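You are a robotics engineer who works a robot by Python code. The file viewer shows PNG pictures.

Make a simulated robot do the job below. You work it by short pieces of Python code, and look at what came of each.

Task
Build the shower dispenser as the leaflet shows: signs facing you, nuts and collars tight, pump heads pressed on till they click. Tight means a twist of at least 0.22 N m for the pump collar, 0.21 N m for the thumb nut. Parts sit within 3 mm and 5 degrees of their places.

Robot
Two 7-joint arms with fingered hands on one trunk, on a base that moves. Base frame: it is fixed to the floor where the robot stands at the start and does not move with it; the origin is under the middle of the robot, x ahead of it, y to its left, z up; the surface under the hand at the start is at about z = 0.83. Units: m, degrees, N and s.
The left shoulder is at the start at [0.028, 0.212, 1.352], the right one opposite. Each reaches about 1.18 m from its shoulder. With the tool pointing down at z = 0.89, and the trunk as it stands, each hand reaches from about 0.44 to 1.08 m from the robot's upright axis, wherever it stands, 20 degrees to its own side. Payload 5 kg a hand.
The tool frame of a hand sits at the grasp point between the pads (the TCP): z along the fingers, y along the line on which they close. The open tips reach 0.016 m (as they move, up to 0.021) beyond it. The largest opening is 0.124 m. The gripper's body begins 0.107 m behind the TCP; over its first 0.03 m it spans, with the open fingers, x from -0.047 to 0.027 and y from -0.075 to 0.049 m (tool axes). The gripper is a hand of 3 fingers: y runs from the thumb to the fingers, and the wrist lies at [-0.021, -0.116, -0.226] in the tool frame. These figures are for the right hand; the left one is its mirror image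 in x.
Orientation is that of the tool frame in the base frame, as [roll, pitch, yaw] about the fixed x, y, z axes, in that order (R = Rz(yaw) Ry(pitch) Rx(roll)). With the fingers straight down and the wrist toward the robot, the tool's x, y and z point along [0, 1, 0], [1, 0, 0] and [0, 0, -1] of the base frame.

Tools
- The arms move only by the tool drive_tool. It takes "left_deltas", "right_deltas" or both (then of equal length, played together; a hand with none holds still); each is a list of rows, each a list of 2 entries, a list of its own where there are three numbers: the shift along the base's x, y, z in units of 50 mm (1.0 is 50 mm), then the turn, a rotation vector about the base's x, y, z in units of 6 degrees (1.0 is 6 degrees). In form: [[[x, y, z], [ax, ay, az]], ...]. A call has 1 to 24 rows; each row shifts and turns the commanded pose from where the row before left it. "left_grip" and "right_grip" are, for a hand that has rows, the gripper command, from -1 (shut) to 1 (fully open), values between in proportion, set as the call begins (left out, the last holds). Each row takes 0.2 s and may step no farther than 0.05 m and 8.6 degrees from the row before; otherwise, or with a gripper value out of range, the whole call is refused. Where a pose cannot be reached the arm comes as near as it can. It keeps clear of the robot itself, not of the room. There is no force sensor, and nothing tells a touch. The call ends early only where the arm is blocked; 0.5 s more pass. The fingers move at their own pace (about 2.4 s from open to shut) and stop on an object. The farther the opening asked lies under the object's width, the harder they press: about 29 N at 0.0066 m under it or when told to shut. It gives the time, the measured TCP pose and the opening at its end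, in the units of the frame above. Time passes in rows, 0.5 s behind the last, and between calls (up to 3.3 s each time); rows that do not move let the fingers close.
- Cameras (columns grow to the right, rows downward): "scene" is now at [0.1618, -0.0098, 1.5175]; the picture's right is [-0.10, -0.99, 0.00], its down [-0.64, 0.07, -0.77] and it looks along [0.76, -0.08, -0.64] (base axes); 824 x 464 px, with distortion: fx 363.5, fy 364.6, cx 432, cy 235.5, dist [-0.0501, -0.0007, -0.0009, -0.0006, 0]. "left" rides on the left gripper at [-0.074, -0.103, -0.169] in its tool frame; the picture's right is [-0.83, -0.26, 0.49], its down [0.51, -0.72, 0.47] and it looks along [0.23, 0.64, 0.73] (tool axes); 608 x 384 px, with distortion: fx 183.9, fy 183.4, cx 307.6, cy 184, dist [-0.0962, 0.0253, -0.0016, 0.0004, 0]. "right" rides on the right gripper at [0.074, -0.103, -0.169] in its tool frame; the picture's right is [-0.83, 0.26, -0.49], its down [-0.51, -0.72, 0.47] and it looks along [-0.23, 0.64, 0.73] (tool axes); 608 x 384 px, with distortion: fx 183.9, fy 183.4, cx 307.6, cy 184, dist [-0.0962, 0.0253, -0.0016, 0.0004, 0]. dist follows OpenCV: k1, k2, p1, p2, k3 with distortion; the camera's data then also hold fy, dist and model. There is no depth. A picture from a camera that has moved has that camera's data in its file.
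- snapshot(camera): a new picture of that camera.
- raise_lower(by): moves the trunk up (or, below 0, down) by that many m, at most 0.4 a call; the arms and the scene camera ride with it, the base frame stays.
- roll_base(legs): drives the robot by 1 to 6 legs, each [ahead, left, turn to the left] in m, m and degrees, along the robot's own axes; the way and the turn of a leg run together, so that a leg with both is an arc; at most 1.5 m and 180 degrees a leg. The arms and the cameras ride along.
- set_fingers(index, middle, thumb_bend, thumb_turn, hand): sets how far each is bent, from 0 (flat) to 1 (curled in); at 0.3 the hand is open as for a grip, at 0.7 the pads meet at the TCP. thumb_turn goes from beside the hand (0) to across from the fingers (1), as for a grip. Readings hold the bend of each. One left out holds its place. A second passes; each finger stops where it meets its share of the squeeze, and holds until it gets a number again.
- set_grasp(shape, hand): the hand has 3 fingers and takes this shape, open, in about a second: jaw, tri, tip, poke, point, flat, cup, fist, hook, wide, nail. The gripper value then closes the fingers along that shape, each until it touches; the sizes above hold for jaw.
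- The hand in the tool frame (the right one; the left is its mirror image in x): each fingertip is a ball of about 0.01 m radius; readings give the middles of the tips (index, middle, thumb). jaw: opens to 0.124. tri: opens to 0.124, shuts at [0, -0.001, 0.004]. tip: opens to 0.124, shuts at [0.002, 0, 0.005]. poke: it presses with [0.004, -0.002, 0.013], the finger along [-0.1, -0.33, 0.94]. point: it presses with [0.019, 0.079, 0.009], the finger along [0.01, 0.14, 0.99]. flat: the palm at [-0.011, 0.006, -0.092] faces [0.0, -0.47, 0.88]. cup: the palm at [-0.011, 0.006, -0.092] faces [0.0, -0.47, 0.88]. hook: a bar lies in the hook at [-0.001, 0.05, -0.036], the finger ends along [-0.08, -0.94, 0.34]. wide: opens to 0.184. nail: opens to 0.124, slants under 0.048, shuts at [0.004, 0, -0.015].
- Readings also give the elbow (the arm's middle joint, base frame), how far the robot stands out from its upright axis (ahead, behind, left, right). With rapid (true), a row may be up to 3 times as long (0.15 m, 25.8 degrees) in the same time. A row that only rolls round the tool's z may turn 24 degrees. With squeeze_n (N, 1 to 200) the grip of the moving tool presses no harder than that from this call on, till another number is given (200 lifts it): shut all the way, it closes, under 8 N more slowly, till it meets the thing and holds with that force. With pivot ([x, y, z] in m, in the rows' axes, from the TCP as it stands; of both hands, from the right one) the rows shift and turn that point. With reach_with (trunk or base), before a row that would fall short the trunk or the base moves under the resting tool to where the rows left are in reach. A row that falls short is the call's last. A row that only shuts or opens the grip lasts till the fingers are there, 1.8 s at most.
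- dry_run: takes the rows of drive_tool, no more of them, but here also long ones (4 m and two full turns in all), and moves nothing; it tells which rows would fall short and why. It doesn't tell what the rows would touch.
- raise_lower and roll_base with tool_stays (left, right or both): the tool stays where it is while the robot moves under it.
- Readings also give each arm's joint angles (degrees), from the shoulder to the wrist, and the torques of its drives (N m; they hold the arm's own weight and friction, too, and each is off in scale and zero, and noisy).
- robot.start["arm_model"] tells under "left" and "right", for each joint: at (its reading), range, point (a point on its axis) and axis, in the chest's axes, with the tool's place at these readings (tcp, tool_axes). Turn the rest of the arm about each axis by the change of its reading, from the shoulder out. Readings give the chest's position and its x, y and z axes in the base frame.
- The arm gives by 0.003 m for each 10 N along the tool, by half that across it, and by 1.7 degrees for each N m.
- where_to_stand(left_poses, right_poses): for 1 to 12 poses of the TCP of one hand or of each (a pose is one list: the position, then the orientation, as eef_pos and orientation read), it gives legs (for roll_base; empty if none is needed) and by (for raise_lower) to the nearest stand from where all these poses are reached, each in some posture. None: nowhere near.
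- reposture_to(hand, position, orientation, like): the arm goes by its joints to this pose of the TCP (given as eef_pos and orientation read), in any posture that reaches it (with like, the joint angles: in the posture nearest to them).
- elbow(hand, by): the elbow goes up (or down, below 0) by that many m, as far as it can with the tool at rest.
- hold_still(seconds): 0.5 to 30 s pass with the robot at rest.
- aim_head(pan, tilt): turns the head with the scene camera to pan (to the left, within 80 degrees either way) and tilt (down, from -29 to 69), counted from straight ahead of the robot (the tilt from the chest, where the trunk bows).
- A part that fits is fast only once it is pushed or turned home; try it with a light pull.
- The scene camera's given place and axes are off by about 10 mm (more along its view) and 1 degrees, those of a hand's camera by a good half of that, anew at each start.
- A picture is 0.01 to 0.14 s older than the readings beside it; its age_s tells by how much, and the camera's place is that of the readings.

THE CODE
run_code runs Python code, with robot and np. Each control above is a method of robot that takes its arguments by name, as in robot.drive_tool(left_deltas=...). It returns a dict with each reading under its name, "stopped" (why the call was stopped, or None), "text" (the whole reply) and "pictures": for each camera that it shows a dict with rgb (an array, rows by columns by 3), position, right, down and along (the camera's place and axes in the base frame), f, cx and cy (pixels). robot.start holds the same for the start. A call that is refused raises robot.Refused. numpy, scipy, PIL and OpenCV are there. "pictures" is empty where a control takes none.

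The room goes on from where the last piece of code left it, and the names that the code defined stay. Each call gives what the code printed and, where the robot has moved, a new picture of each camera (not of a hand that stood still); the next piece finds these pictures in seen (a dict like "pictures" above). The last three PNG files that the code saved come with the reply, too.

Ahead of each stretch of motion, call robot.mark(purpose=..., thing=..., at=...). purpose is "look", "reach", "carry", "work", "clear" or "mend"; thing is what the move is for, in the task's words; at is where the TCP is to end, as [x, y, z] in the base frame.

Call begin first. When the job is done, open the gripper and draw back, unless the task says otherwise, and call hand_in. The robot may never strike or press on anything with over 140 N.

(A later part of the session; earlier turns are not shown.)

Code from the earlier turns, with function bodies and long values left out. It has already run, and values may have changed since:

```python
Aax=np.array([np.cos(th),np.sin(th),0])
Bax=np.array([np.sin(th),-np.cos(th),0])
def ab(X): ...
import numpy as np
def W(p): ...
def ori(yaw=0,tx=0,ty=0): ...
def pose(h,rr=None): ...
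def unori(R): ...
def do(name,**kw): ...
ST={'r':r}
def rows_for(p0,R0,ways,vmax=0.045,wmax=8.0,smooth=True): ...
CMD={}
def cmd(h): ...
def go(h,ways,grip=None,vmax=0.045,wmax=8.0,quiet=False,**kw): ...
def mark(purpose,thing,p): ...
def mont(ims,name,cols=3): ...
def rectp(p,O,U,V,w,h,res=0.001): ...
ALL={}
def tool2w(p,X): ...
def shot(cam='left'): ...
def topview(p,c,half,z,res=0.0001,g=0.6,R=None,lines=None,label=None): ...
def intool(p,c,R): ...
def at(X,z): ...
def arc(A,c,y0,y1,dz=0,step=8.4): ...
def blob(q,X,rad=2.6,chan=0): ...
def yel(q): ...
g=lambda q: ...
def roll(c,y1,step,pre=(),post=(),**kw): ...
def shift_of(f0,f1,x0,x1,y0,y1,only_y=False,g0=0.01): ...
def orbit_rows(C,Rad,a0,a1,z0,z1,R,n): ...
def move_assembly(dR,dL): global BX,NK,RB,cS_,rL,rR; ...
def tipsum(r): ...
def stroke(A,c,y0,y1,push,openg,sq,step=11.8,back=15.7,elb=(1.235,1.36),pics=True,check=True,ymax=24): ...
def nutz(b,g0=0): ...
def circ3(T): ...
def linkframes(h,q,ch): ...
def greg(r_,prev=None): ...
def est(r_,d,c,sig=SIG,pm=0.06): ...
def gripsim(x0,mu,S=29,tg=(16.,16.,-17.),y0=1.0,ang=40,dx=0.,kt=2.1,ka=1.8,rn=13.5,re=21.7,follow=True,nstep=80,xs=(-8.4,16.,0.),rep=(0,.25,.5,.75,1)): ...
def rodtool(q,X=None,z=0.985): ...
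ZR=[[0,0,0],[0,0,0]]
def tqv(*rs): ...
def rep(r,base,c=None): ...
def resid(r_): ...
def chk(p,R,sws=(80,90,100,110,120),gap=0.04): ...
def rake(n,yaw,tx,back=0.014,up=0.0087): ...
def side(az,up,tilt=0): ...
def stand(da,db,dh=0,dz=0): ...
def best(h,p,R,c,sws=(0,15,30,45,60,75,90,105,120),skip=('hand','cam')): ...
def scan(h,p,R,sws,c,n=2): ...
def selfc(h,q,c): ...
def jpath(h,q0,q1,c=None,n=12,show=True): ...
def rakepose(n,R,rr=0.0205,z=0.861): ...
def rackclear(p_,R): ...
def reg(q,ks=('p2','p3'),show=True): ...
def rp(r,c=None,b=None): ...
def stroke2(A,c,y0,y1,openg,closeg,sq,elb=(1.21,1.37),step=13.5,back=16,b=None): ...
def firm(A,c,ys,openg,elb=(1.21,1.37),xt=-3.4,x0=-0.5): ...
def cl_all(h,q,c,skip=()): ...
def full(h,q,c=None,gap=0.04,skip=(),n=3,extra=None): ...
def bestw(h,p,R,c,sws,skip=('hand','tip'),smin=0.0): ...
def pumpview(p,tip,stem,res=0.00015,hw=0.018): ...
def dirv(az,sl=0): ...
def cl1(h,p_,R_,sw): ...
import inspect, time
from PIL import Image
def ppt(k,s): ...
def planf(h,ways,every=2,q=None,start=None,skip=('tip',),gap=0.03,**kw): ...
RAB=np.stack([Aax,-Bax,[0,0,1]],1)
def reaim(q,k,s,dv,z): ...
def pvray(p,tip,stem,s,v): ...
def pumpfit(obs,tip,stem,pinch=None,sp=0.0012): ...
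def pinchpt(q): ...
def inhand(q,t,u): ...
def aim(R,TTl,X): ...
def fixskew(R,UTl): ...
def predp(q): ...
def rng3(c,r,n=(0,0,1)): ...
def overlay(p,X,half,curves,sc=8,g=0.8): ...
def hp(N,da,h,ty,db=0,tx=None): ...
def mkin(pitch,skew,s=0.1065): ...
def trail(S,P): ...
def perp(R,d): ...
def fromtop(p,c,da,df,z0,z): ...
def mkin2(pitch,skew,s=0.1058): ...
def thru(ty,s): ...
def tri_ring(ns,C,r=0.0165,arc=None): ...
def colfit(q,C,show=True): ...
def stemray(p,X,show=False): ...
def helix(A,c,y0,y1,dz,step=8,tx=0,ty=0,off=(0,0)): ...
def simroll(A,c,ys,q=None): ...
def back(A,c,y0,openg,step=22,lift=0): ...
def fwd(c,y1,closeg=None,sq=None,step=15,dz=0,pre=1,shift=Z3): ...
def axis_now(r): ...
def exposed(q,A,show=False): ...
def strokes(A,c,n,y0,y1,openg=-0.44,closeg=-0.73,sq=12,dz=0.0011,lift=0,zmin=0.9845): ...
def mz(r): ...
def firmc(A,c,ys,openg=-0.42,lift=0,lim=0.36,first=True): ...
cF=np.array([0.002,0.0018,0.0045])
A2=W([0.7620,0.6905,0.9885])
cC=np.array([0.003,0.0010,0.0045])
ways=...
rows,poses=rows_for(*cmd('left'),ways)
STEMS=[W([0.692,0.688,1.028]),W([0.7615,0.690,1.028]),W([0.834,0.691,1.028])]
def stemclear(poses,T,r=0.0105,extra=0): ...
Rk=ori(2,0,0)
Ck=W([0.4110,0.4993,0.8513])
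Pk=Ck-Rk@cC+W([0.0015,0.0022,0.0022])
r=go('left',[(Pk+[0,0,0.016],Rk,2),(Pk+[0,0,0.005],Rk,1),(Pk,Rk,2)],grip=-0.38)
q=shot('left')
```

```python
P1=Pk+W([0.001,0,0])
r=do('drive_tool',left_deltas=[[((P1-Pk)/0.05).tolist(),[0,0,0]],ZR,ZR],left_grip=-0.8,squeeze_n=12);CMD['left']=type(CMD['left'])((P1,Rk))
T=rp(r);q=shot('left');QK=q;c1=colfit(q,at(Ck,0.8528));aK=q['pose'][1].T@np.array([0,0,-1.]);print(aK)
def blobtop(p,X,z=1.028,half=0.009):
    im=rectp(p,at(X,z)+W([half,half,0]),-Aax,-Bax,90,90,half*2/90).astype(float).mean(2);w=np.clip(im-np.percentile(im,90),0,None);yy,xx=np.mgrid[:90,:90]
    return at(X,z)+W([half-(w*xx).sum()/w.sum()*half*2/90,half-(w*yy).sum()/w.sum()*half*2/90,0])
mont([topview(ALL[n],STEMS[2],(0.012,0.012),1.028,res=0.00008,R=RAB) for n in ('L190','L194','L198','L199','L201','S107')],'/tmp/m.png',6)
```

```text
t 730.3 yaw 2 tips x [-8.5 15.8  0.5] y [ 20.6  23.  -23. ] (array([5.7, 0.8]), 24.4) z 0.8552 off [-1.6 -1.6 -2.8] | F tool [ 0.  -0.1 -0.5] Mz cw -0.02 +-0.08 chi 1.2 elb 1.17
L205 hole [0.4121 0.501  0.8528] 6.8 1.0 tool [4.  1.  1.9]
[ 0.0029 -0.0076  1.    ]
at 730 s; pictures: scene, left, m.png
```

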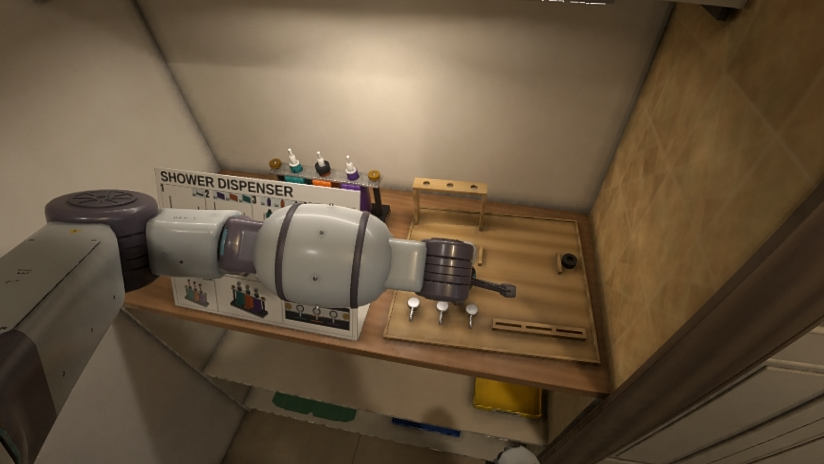

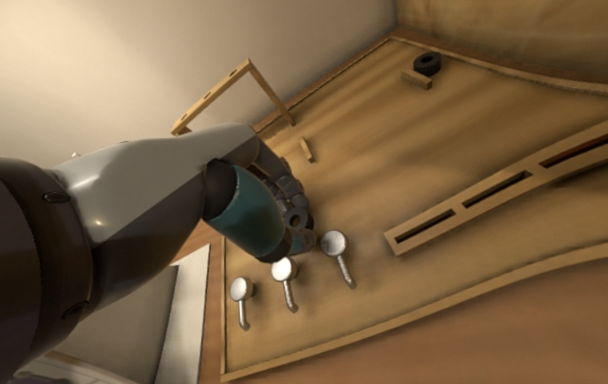

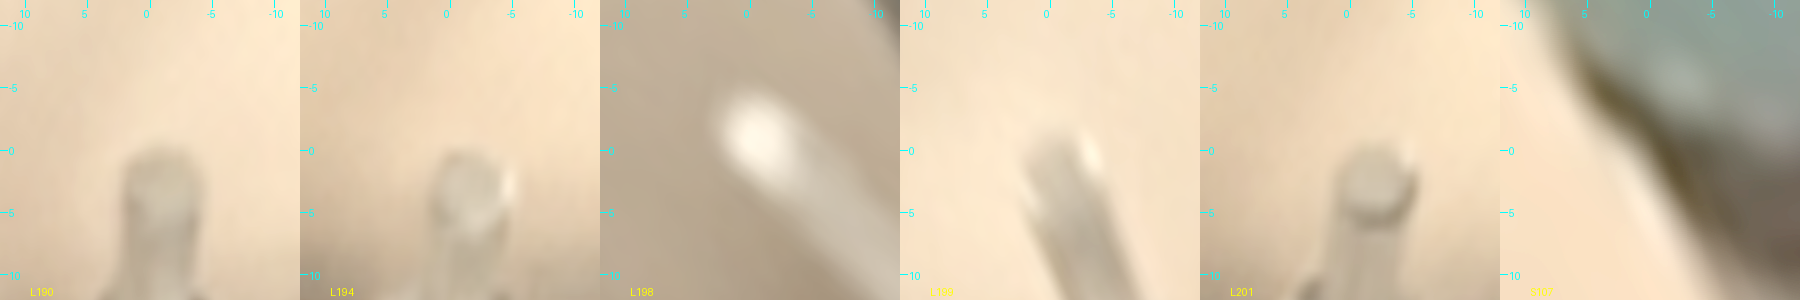

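```python
cK=np.array([0.0043,0.0009,0.0022]);S3=W([0.8330,0.6893,1.028]);Rp=ori(58,-0.3,0);Pp=S3+[0,0,0.0138+0.008]-Rp@cK+W([0.001,0.0005,0])
ways=[(P1+[0,0,0.008],Rk,1),(P1+[0,0,0.035],Rk,1),(W([0.45,0.56,0.98]),ori(12)),(W([0.56,0.63,1.03]),ori(27)),(W([0.79,0.637,1.05]),ori(52)),(Pp,Rp,3)]
qq=planf('left',ways,every=3,skip=());rows,poses=rows_for(*cmd('left'),ways);print(stemclear(poses,ST['r']['left_fingertips']))
```

```text
0 [0.41  0.501 0.866] [ 2.  0. -0.] sw 85 j4 28 [(0.069, 'leaflet', 'fore'), (0.116, 'desk', 'hand')]
3 [0.437 0.54  0.951] [ 9.  0. -0.] sw 85 j4 27 [(0.08, 'leaflet', 'fore'), (0.112, 'rack', 'hand')]
6 [0.505 0.595 1.005] [20.  0. -0.] sw 85 j6 28 [(0.068, 'leaflet', 'hand'), (0.087, 'leaflet', 'cuff')]
9 [0.598 0.631 1.033] [31.  0. -0.] sw 86 j6 26 [(0.049, 'leaflet', 'hand'), (0.06, 'upshelf', 'drum')]
12 [0.713 0.635 1.043] [44.  0. -0.] sw 87 j6 25 [(0.042, 'upshelf', 'drum'), (0.058, 'leaflet', 'hand')]
15 [0.804 0.656 1.051] [54. -0. -0.] sw 87 j6 25 [(0.022, 'upshelf', 'drum'), (0.044, 'upshelf', 'neck')]
17 [0.831 0.693 1.052] [58. -0. -0.] sw 86 j6 26 [(0.02, 'upshelf', 'drum'), (0.028, 'upshelf', 'neck')]
rows 18 worst (0.02, 'upshelf', 'drum')
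[298, 298, 276, 254, 233, 200, 167, 135, 102, 68, 40, 21, 31, 22, 36, 15, 3, 14]
at 730 s; pictures: none, as the robot has not moved
```

```python
Pp=Pp+[0,0,0.0015];ways[-2]=(W([0.795,0.637,1.053]),ori(53));ways[-1]=(Pp,Rp,3)
mark('carry','pump collar',Pp)
r=go('left',ways);T=rp(r)
q=shot('left');s_=shot('scene');Cn=tool2w(q,cK);print(ab(Cn-S3)*1000)
def colcurves(Cn,S): return [(rng3(Cn,0.0074),(0,255,0)),(rng3(Cn,0.0165),(0,255,0)),(rng3(S,0.0035),(255,0,0)),(rng3(at(S,1.0105),0.007),(255,0,0)),(rng3(at(S,0.9895),0.012),(255,0,0))]
cv=colcurves(Cn,S3);mont([overlay(q,S3,36,cv,9),overlay(s_,S3,27,cv,12)],'/tmp/m.png',2)
```

```text
t 734.6 stop None | left tcp [0.8294 0.6913 1.0514] ori [58.2 -0.5  0.2] gap 0.0256 sw 86 q [ 92.1  52.2 -82.5  88.9  45.6 -89.1  92. ] tq [38.75, 2.41, 20.35, 2.59, -1.46, -0.2, 0.44] (0.024, 'upshelf', 'wrist')
   err mm [-1.5 -1.7 -2.1] deg [-0.28  0.06  0.2 ]
t 734.6 yaw 58 tips x [-8.5 15.5 -0.3] y [ 20.2  23.6 -23.2] (array([6.5, 0.6]), 24.7) z 1.0514 off [-1.5 -1.7 -2.1] | F tool [-0.9 -0.1  0.3] Mz cw -0.05 +-0.08 chi 2.6 elb 1.29
[ 0.3293 -2.4803 20.3971]
at 735 s; pictures: scene, left, m.png
```

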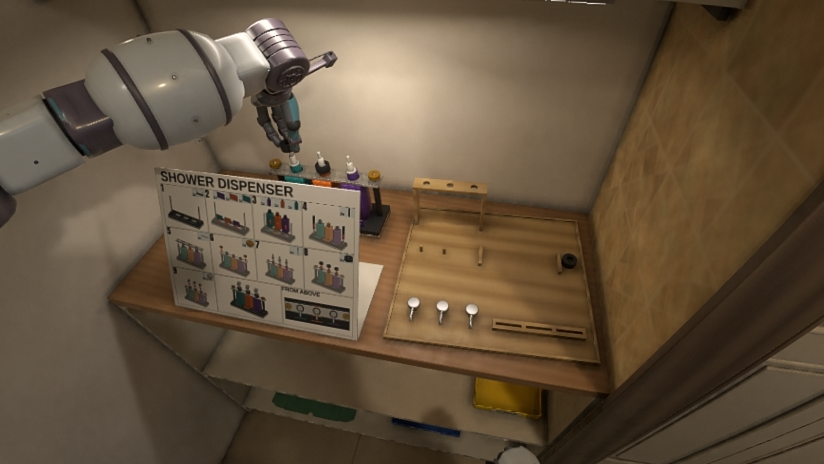

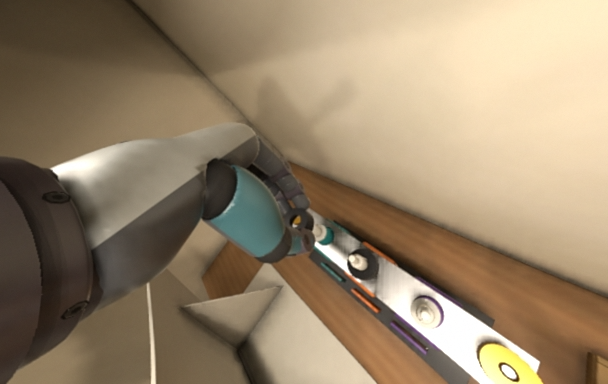

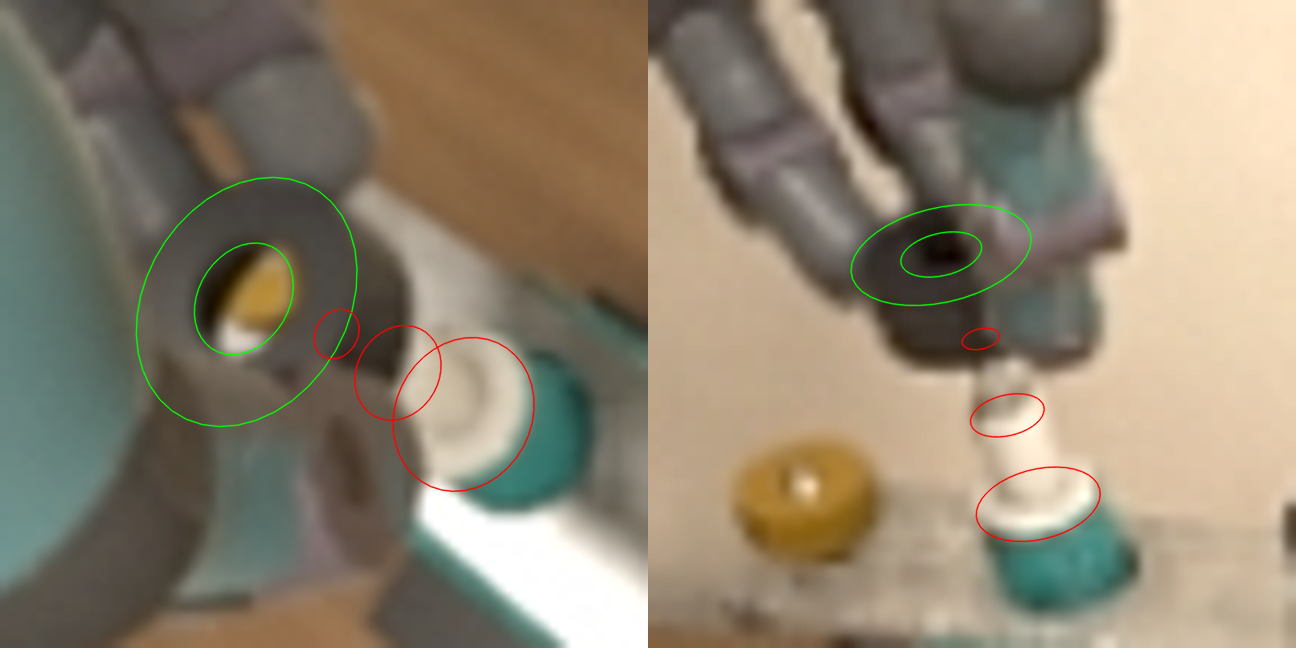

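```python
d_=W([-0.0002,0.0026,0]);P2=Pp+d_+[0,0,-0.030];r=go('left',[(Pp+d_+[0,0,-0.004],Rp,1),(P2,Rp,3)]);T=rp(r)
q=shot('left');s_=shot('scene');Cn=tool2w(q,cK);print(ab(Cn-S3)*1000)
cv=colcurves(Cn,S3);mont([overlay(q,Cn,27,cv,12),overlay(s_,Cn,27,cv,12)],'/tmp/m.png',2)
```

```text
t 736.0 stop None | left tcp [0.8278 0.694  1.0188] ori [58.1 -0.5  0.2] gap 0.0248 sw 87 q [ 89.8  51.5 -82.6  87.7  44.  -87.3  92.9] tq [39.86, 3.07, 20.43, 2.82, -1.38, -0.23, 0.44] (0.054, 'upshelf', 'wrist')
   err mm [-2.9 -1.5 -4.7] deg [-0.28  0.06  0.1 ]
t 736.0 yaw 58 tips x [-9.  15.5  0. ] y [ 21.3  23.6 -23.5] (array([5.3, 0.9]), 24.9) z 1.0188 off [-2.9 -1.5 -4.7] | F tool [-0.8 -0.6 -0.6] Mz cw -0.06 +-0.08 chi 3.2 elb 1.28
[ -0.3722  -0.2764 -12.3228]
at 736 s; pictures: scene, left, m.png
```

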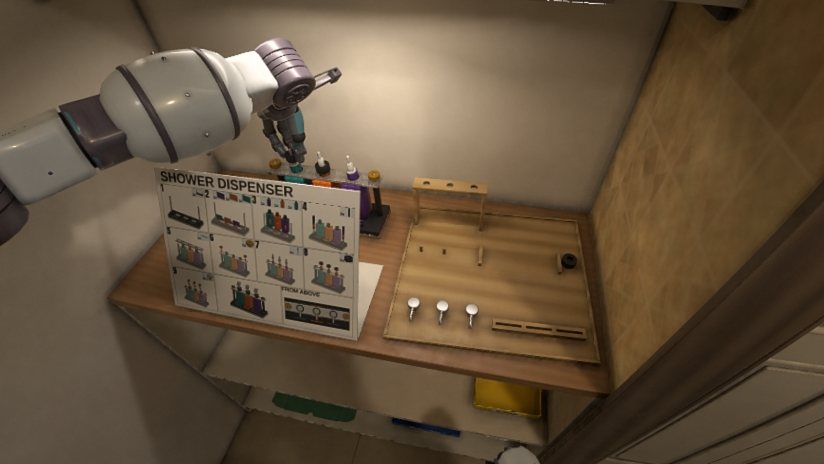

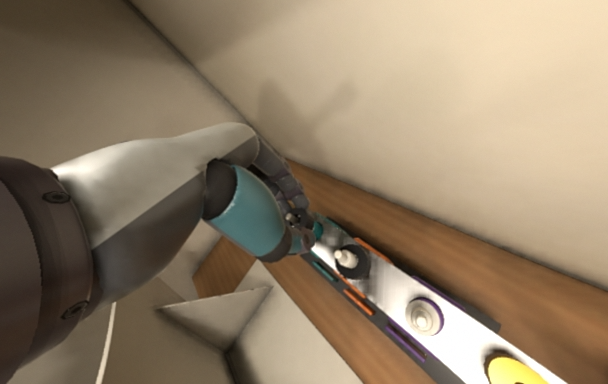

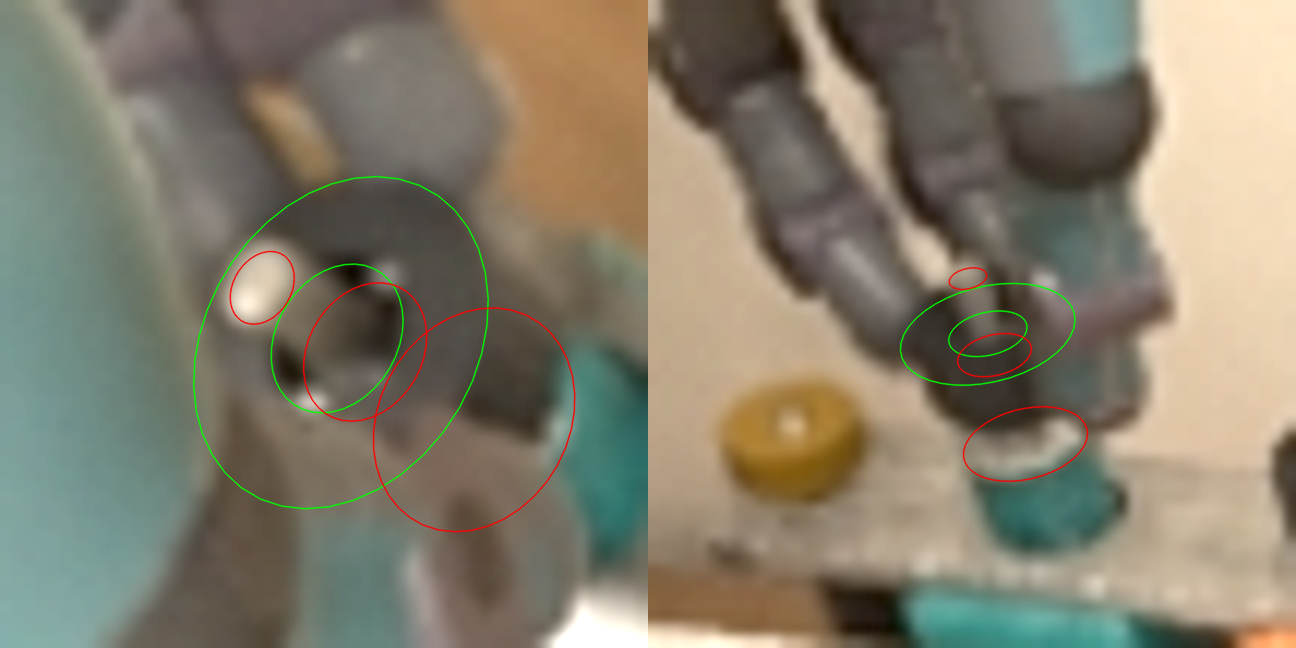

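```python
mark('work','pump collar',at(P2,1.003))
P3=at(P2,1.0035)+W([-0.0004,0.0004,0]);r=go('left',[(at(P2,1.010),Rp,3),(P3,Rp,3)]);T=rp(r);print(T[:,2])
q=shot('left');s_=shot('scene');Cn=tool2w(q,cK);print('top',ab(Cn))
cv=[(rng3(Cn,0.0074),(0,255,0)),(rng3(Cn,0.0165),(0,255,0)),(rng3(Cn-[0,0,0.0138],0.0165),(0,255,255)),(rng3(S3,0.0035),(255,0,0)),(rng3(at(S3,1.0105),0.007),(255,0,0))]
mont([overlay(q,Cn,27,cv,12),overlay(s_,Cn,27,cv,12)],'/tmp/m.png',2)
```

```text
t 737.5 stop None | left tcp [0.8282 0.6944 1.0065] ori [58.1 -0.7  0.4] gap 0.0249 sw 88 q [ 89.1  51.1 -83.8  86.9  43.6 -85.8  93.9] tq [32.6, 2.4, 16.48, 2.66, -0.36, -0.02, 0.36] (0.067, 'upshelf', 'fore')
   err mm [-2.2 -1.6  3. ] deg [-0.55  0.13  0.1 ]
t 737.5 yaw 58 tips x [-9.  15.5  0. ] y [ 21.3  23.6 -23.5] (array([5.3, 0.9]), 24.9) z 1.0065 off [-2.2 -1.6  3. ] | F tool [-1.7 -0.6  8.6] Mz cw -0.01 +-0.08 chi 2.2 elb 1.28
[5.4 5.1 2.8]
top [0.8346 0.6902 1.0017]
at 738 s; pictures: scene, left, m.png
```

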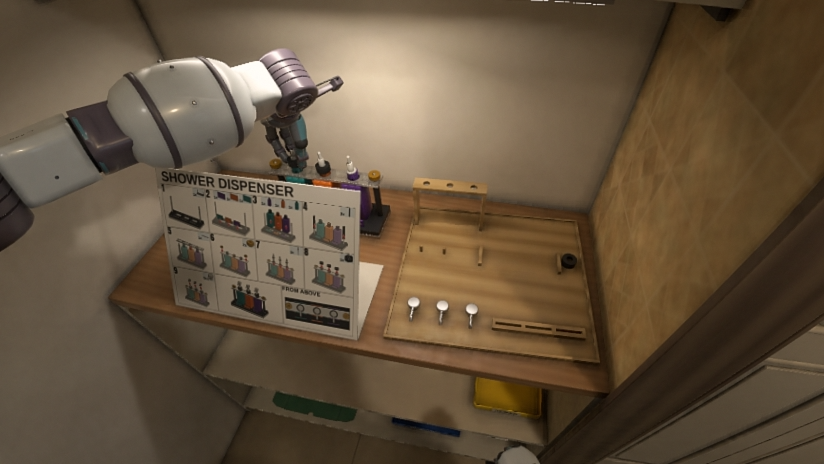

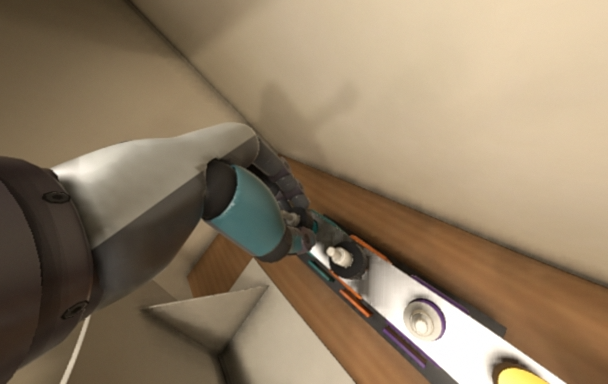

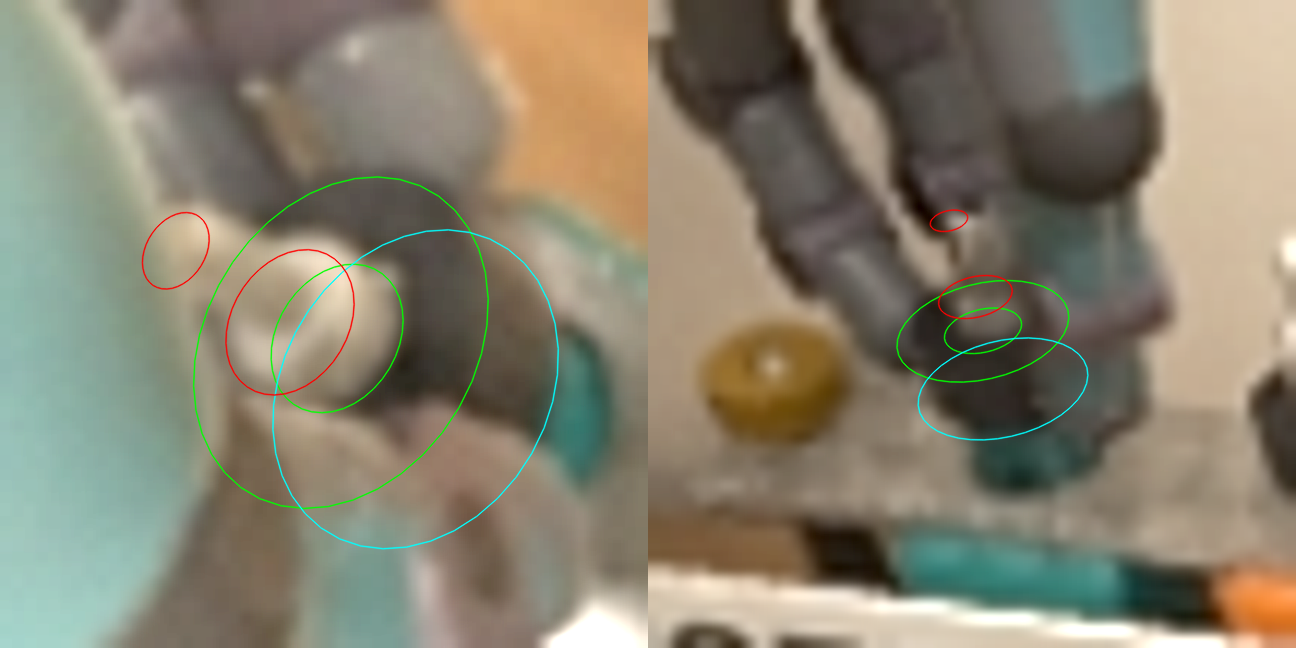

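```python
q0=q;cK=np.array([0.0047,0.0009,0.0022])
r=fwd(cK,-70,step=11,pre=1,shift=W([-0.0005,0,-0.0004]));T=rp(r);ra=r;print(ab(axis_now(r)).round(4));qa=shot('left')
pc,Rc=cmd('left');r=go('left',[(pc+[0,0,0.0095],Rc,2)],quiet=True);T=rp(r);print(T[:,2],est(r,tqv(r)-tqv(ra),cK));qb=shot('left')
A3=axis_now(ra);mont([exposed(ALL['L189'],A2),exposed(q0,A3),exposed(qa,A3),exposed(qb,A3)],'/tmp/m.png',4)
```

```text
t 740.6 yaw -69 tips x [-7.6 15.5  0. ] y [ 21.2  23.6 -23.5] (array([6.2, 0.6]), 24.8) z 1.0038 off [-1.5 -0.8  0.7] | F tool [-2.   5.6  6.4] Mz cw 0.08 +-0.08 chi 13.9 elb 1.27
[0.8324 0.693  0.9993]
t 741.5 yaw -70 tips x [-7.6 15.5 -0.1] y [ 21.2  23.6 -22.6] (array([6.2, 1. ]), 24.4) z 1.0072 off [ 0.6 -0.8 -5.4] | F tool [-0.1  5.3 -8.1] Mz cw 0.17 +-0.08 chi 31.5 elb 1.27
[5.3 5.1 3.9] F tool [  2.    0.  -14.5] Mz cw 0.11 +-0.08 chi 4.5
at 742 s; pictures: scene, left, m.png
```

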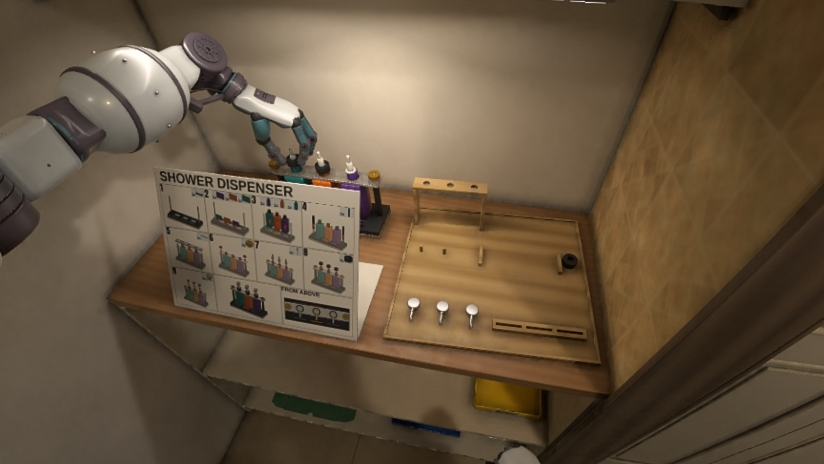

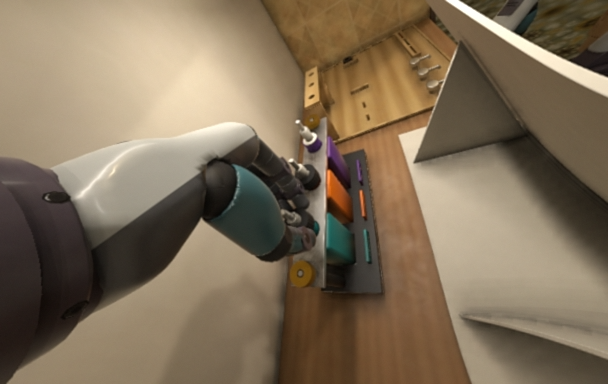

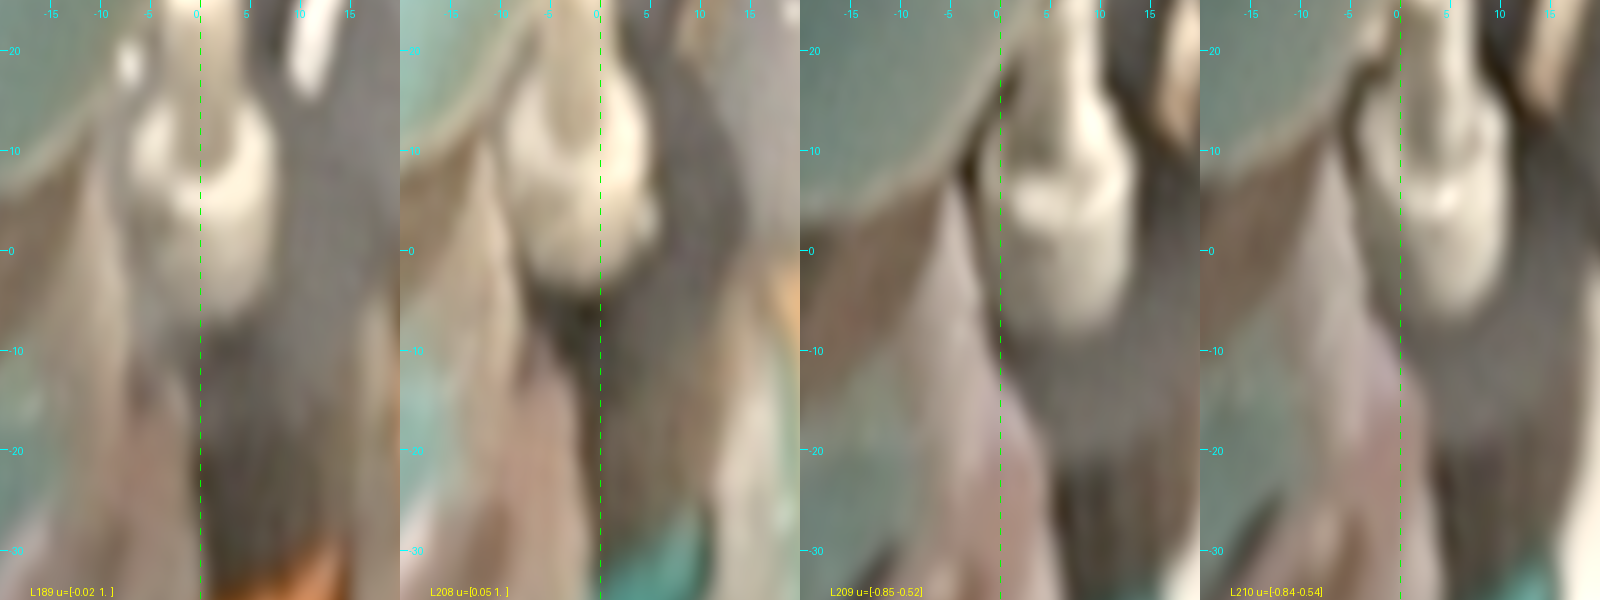

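```python
cR=np.array([0.0035,0.0018,0.0045])
def strokes(A,c,n,y0,y1,openg=-0.44,closeg=-0.73,sq=12,dz=0.0011,lift=0,zmin=0.9845):
    ims=[]
    for i in range(n):
        A=at(A,max(zmin,A[2]-dz))
        if ST['r']['left_elbow'][2]<1.235:
            r=do('elbow',hand='left',by=round(1.32-ST['r']['left_elbow'][2],3));print('   elbow ->',r['left_elbow'][2])
        m,cl,sw=simroll(A,c,list(np.linspace(unori(cmd('left')[1])[0],y0,7))+list(np.linspace(y0,y1,9)));assert m>8 and cl[0]>0.015,(m,cl,sw)
        r=back(A,c,y0,openg,step=23,lift=lift);T=tipsum(r)[1];assert T[:2,1].min()>24.5 and T[2,1]<-24.5 and abs(T[0,1]-T[1,1])<3.5,T
        r=fwd(c,y1,closeg,sq,step=16.5);T=rp(r);print('     axis',ab(axis_now(r)).round(4),'lag %.2f'%(unori(pose('left')[1])[0]-y1),'cl',cl[0]);q=shot('left');ims.append(exposed(q,A))
        if T[2,0]<-3.8 or T[2,0]>4 or not 0<circ3(T)[0][0]<8.5: print('seated?');break
    mont(ims,'/tmp/m.png',4);return A
A3=strokes(W([0.8335,0.6918,0.9990]),cR,4,70,-76)
```

```text
t 747.3 yaw -76 tips x [-8.8 16.4 -1.6] y [ 21.3  21.2 -22.9] (array([3.7, 0.7]), 24.1) z 0.9988 off [-2.4 -2.7 -3.6] | F tool [-0.8  3.7 -1.7] Mz cw 0.03 +-0.08 chi 16.2 elb 1.25
     axis [0.8322 0.6891 0.9943] lag 0.30 cl 0.048
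t 753.1 yaw -76 tips x [-9.3 15.1 -0.5] y [ 20.6  21.5 -23.2] (array([3.7, 0.4]), 24.0) z 0.9972 off [-2.3 -1.5 -4.1] | F tool [-1.3  4.3 -2.3] Mz cw 0.07 +-0.08 chi 5.0 elb 1.24
     axis [0.8325 0.6901 0.9927] lag 0.40 cl 0.052
t 758.9 yaw -75 tips x [-9.4 16.3 -1.2] y [ 20.9  22.5 -23.4] (array([4.8, 0.6]), 24.7) z 0.9969 off [-2.  -1.  -3.3] | F tool [-0.9  4.6 -1.6] Mz cw 0.04 +-0.08 chi 6.6 elb 1.24
     axis [0.833  0.6918 0.9924] lag 0.50 cl 0.056
t 765.2 yaw -75 tips x [-8.6 15.3 -0.4] y [ 22.   22.7 -23.2] (array([4. , 0.9]), 24.5) z 0.9948 off [-2.1 -1.4 -4.3] | F tool [-0.9  4.8 -1.9] Mz cw 0.09 +-0.08 chi 10.6 elb 1.24
     axis [0.8324 0.6907 0.9903] lag 0.60 cl 0.053
at 765 s; pictures: scene, left, m.png
```

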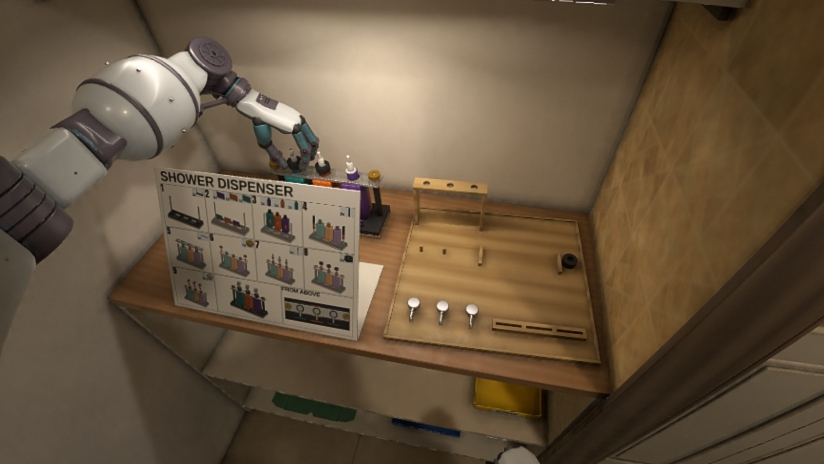

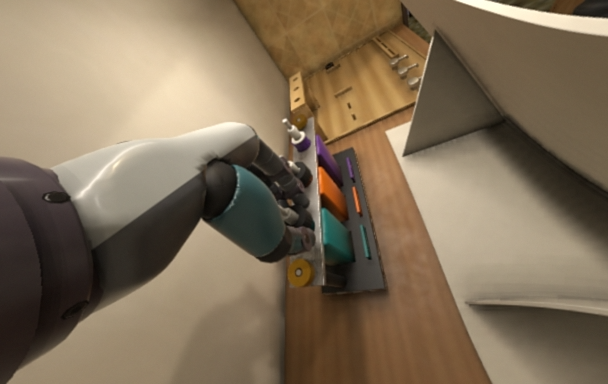

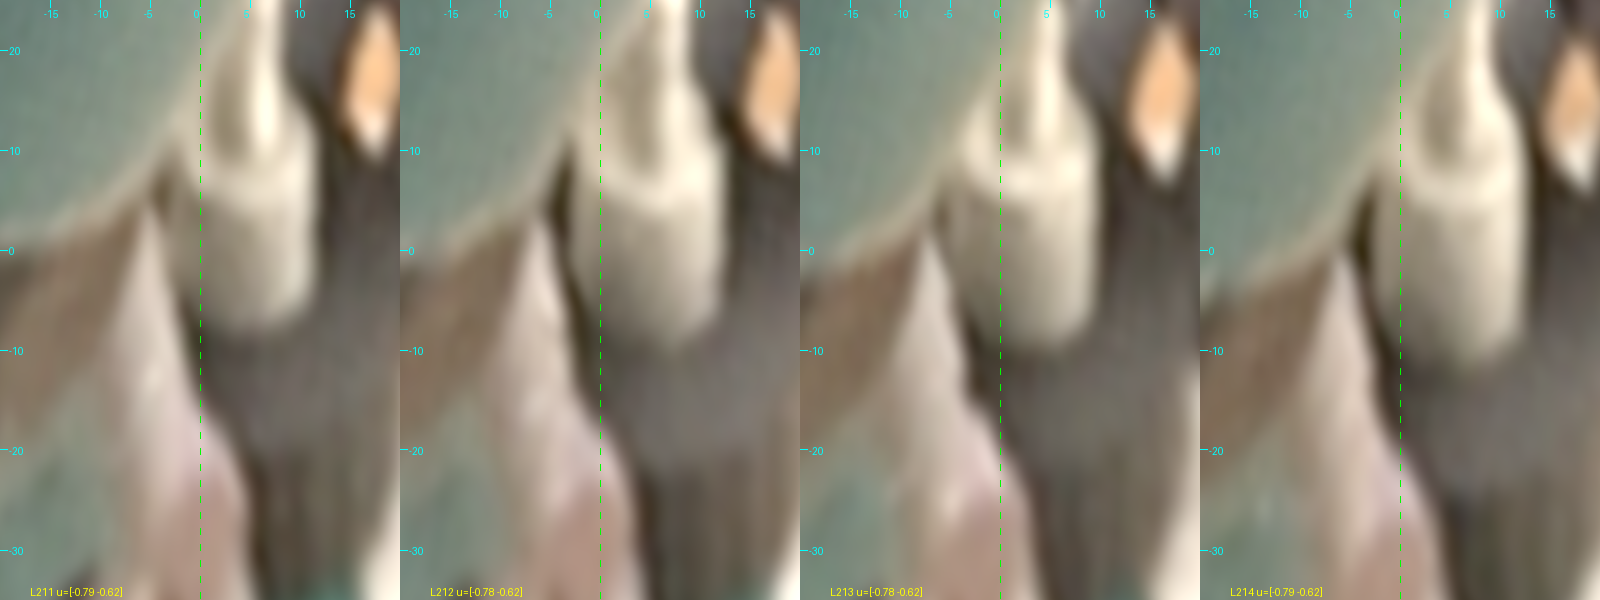

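```python
src=inspect.getsource(strokes).replace('<1.235','<1.20');exec(src)
src=inspect.getsource(firmc).replace('<1.235','<1.20');exec(src)
A3=strokes(A3,cR,3,46,-74,dz=0.001)
```

```text
t 770.5 yaw -73 tips x [-9.1 16.4 -0.9] y [ 21.3  21.5 -23.5] (array([3.8, 0.5]), 24.5) z 0.9941 off [-1.8 -0.3 -4. ] | F tool [-1.3  4.2 -2.5] Mz cw 0.09 +-0.08 chi 9.8 elb 1.20
     axis [0.833  0.6914 0.9896] lag 0.80 cl 0.057
t 775.7 yaw -73 tips x [-8.7 16.3 -0.9] y [ 21.4  21.7 -23.3] (array([4.1, 0.6]), 24.4) z 0.9924 off [-3.3 -0.9 -4.7] | F tool [-1.   3.  -2.6] Mz cw -0.01 +-0.08 chi 13.5 elb 1.17
     axis [0.8315 0.6911 0.9879] lag 0.60 cl 0.04
   elbow -> 1.3187
t 784.1 yaw -73 tips x [-8.4 16.   0.6] y [ 21.   24.4 -21.7] (array([6.7, 1.9]), 24.4) z 0.9932 off [-2.2 -1.3 -2.9] | F tool [ 1.   4.9 -3.6] Mz cw 0.11 +-0.08 chi 7.9 elb 1.29
     axis [0.8321 0.6936 0.9887] lag 0.80 cl 0.033
at 784 s; pictures: scene, m.png
```

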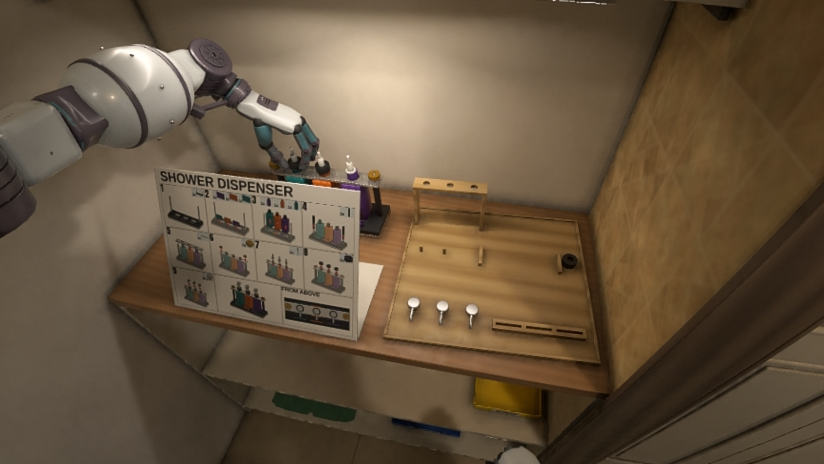

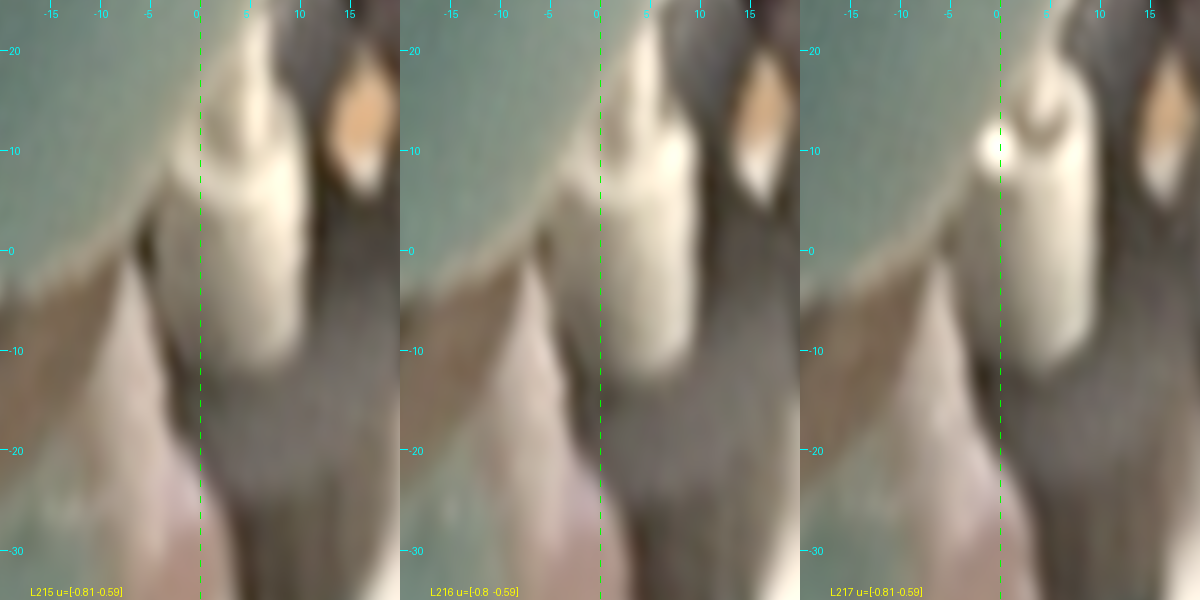

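```python
A3=W([0.8338,0.6918,0.9890])
firmc(A3,cF,(46,0,-26,-50,-74))
q=shot('left');Image.fromarray(exposed(q,A3)).save('/tmp/m.png')
```

```text
t 790.0 yaw 1 tips x [-8.9 15.8 -1.3] y [ 20.7  22.8 -21.9] (array([5.2, 1.2]), 24.0) z 0.9904 off [-2.5  0.2 -3.1] | F tool [ 0.7  0.7 -1.1] Mz cw 0.02 +-0.08 chi 1.0 elb 1.30
     axis [0.8345 0.6914 0.9859] lag 0.70 mz 0.02
t 790.9 yaw -26 tips x [-8.9 14.3 -1.2] y [ 20.7  22.8 -20.5] (array([4.5, 1.9]), 23.1) z 0.9900 off [-3.1 -0.  -3.5] | F tool [-0.8  2.6 -0.2] Mz cw 0.17 +-0.09 chi 26.1 elb 1.29
     axis [0.8329 0.693  0.9855] lag 0.30 mz 0.17
t 791.8 yaw -49 tips x [-7.7 15.6 -3.4] y [ 20.7  22.  -20.4] (array([5.1, 1.3]), 23.3) z 0.9906 off [-2.2 -0.9 -2.9] | F tool [-1.8  5.  -0.9] Mz cw 0.39 +-0.08 chi 47.0 elb 1.28
     axis [0.834  0.693  0.9861] lag 1.10 mz 0.41
stop
at 792 s; pictures: scene, left, m.png
```

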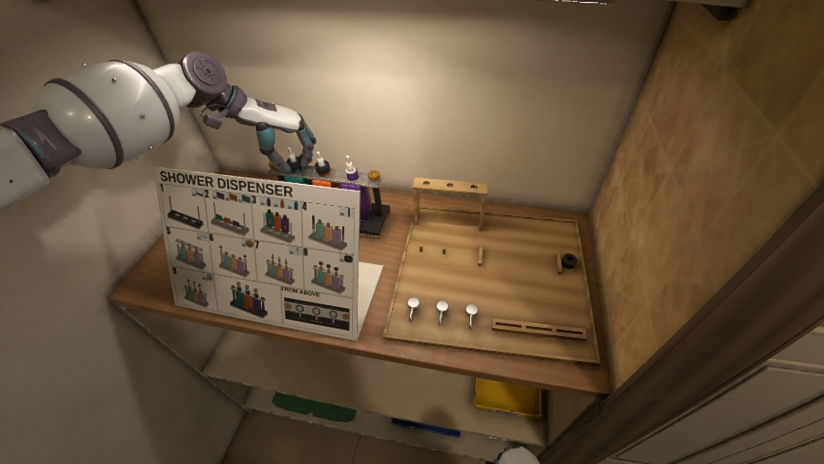

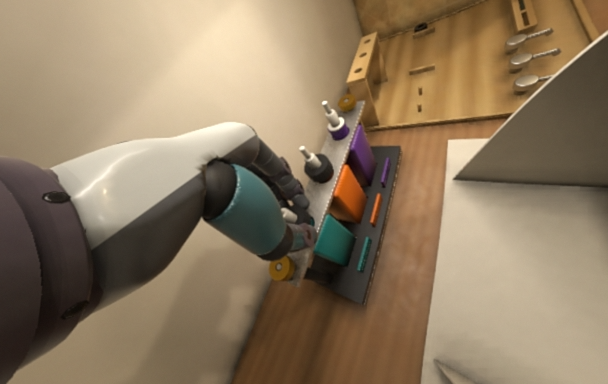

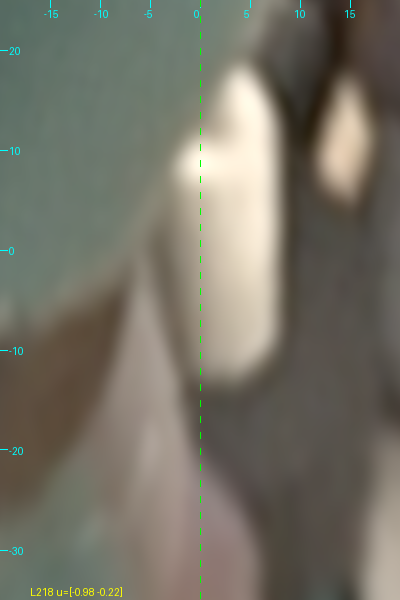

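```python
r1=ST['r'];Rc=cmd('left')[1]
r=fwd(cF,-61,step=11,pre=1,shift=Rc@np.array([0.0015,0,0]));T=rp(r);r2=r;print('lag %.2f'%(unori(pose('left')[1])[0]+61))
```

```text
t 792.7 yaw -60 tips x [-7.7 16.2 -5.5] y [ 20.7  20.6 -21.1] (array([4.2, 0.4]), 23.5) z 0.9907 off [-3.3 -1.9 -2.8] | F tool [ 0.6  6.4 -2. ] Mz cw 0.48 +-0.08 chi 32.6 elb 1.27
lag 1.10
at 793 s; pictures: scene, left
```

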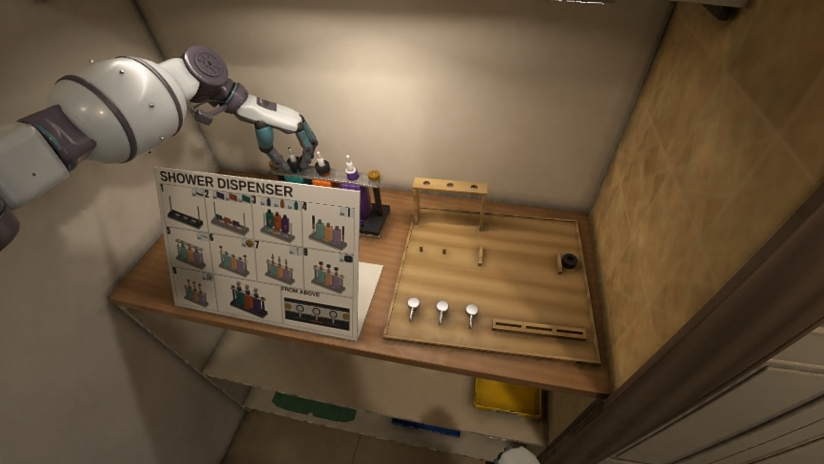

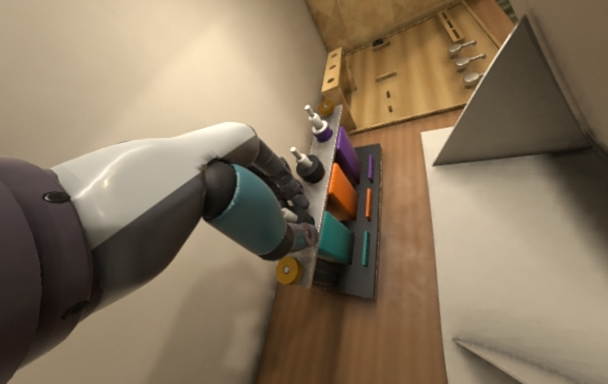

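```python
Rc=cmd('left')[1]
r=fwd(cF,-69,step=8,pre=0);T=rp(r);r3=r;print('lag %.2f'%(unori(pose('left')[1])[0]+69))
mark('clear','pump collar',cmd('left')[0]+[0,0,0.06])
r=do('drive_tool',left_deltas=[ZR],left_grip=-0.44);rp(r);print('open lag %.2f'%(unori(pose('left')[1])[0]+69));ro=r
print('diff',est(r3,tqv(r3)-tqv(ro),[0.003,0.001,0.004]),'|',est(r2,resid(r2)-resid(ro),[0.003,0.001,0.004]))
```

```text
t 793.5 yaw -68 tips x [-8.2 16.2 -5.5] y [ 19.6  20.6 -21.1] (array([4.8, 0. ]), 23.5) z 0.9915 off [-2.2 -0.9 -2. ] | F tool [ 4.   6.1 -2.3] Mz cw 0.57 +-0.08 chi 28.9 elb 1.27
lag 1.40
t 794.8 yaw -68 tips x [-8.3 14.9 -0.9] y [ 27.3  27.5 -29. ] (array([3.5, 0.2]), 29.6) z 0.9908 off [-2.3 -1.3 -2.7] | F tool [-1.   4.5 -0.4] Mz cw 0.09 +-0.08 chi 17.6 elb 1.27
open lag 0.60
diff F tool [ 5.   1.6 -1.8] Mz cw 0.50 +-0.09 chi 1.3 | F tool [ 2.2  2.4 -1.4] Mz cw 0.38 +-0.08 chi 4.5
at 795 s; pictures: scene, left
```

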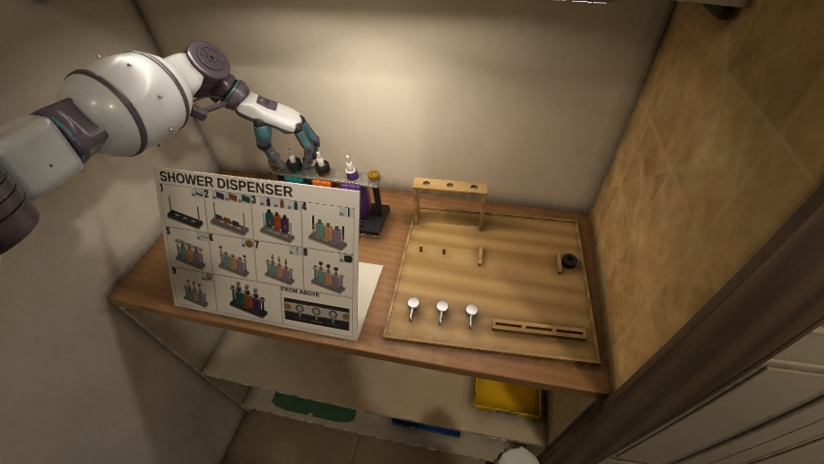

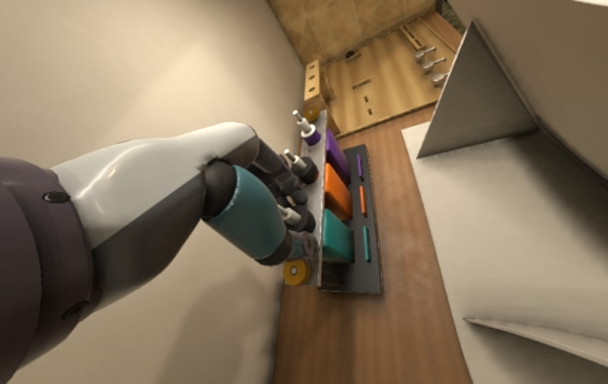

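```python
cC=np.array([0.0035,0.0,0.0045]);Rk=ori(-21,0,2);Ck=W([0.1705,0.6286,0.8517]);Pk=Ck-Rk@cC+W([-0.0018,0,0])
ways=[(at(A3,1.012)-ori(-58)@cF,ori(-58),2),(at(A3,1.047)+W([-0.003,-0.008,0])-ori(-36)@cF,ori(-36),3),(W([0.805,0.63,1.054]),ori(-28)),(W([0.53,0.625,1.04]),ori(-12)),(W([0.30,0.625,0.98]),ori(-16,0,1)),(Pk+W([0.012,0,0.055]),Rk),(Pk+W([0.002,0.001,0.03]),Rk,2)]
qq=planf('left',ways+[(Pk,Rk)],every=2,skip=(),gap=0.035);rows,poses=rows_for(*cmd('left'),ways);print(stemclear(poses,ST['r']['left_fingertips']))
```

```text
0 [0.835 0.69  1.005] [-64.   0.  -0.] sw 87 j5 47 [(0.052, 'upshelf', 'fore'), (0.063, 'back', 'hand')]
2 [0.833 0.686 1.028] [-51.   0.  -0.] sw 88 j5 52 [(0.045, 'upshelf', 'drum'), (0.05, 'upshelf', 'neck')]
4 [0.83  0.681 1.051] [-36.   0.  -0.] sw 90 j5 61 [(0.026, 'upshelf', 'drum'), (0.036, 'upshelf', 'neck')]
6 [0.805 0.63  1.054] [-28.   0.  -0.] sw 92 j4 51 [(0.041, 'upshelf', 'drum'), (0.063, 'leaflet', 'hand')]
8 [0.726 0.629 1.05 ] [-23.   0.  -0.] sw 92 j4 44 [(0.042, 'upshelf', 'drum'), (0.06, 'leaflet', 'hand')]
10 [0.648 0.627 1.046] [-19.   0.  -0.] sw 92 j4 39 [(0.046, 'upshelf', 'drum'), (0.056, 'leaflet', 'hand')]
12 [0.569 0.626 1.042] [-14.   0.  -0.] sw 91 j4 36 [(0.053, 'upshelf', 'drum'), (0.062, 'leaflet', 'hand')]
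14 [0.492 0.625 1.03 ] [-13.   0.   0.] sw 90 j4 36 [(0.065, 'upshelf', 'drum'), (0.077, 'leaflet', 'hand')]
16 [0.415 0.625 1.01 ] [-14.   0.   0.] sw 89 j4 38 [(0.081, 'upshelf', 'drum'), (0.086, 'upshelf', 'fore')]
18 [0.338 0.625 0.99 ] [-15.   0.   1.] sw 88 j4 42 [(0.073, 'leaflet', 'fore'), (0.092, 'upshelf', 'fore')]
20 [0.269 0.626 0.963] [-17.   0.   1.] sw 87 j2 44 [(0.07, 'leaflet', 'fore'), (0.106, 'upshelf', 'fore')]
22 [0.208 0.627 0.928] [-20.   0.   2.] sw 86 j2 37 [(0.053, 'rightwall', 'cam'), (0.056, 'rightwall', 'hand')]
24 [0.173 0.628 0.899] [-21.   0.   2.] sw 85 j2 33 [(0.02, 'rightwall', 'hand'), (0.021, 'rightwall', 'cam')]
26 [0.166 0.627 0.856] [-21.   0.   2.] sw 85 j2 31 [(0.013, 'rightwall', 'hand'), (0.014, 'rightwall', 'cam')]
rows 27 worst (0.013, 'rightwall', 'hand')
[13, 14, 14, 12, 14, 12, 31, 20, 29, 18, 36, 69, 106, 143, 181, 219, 257, 296, 334, 373, 404, 435, 466, 497, 502, 507]
at 795 s; pictures: none, as the robot has not moved
```

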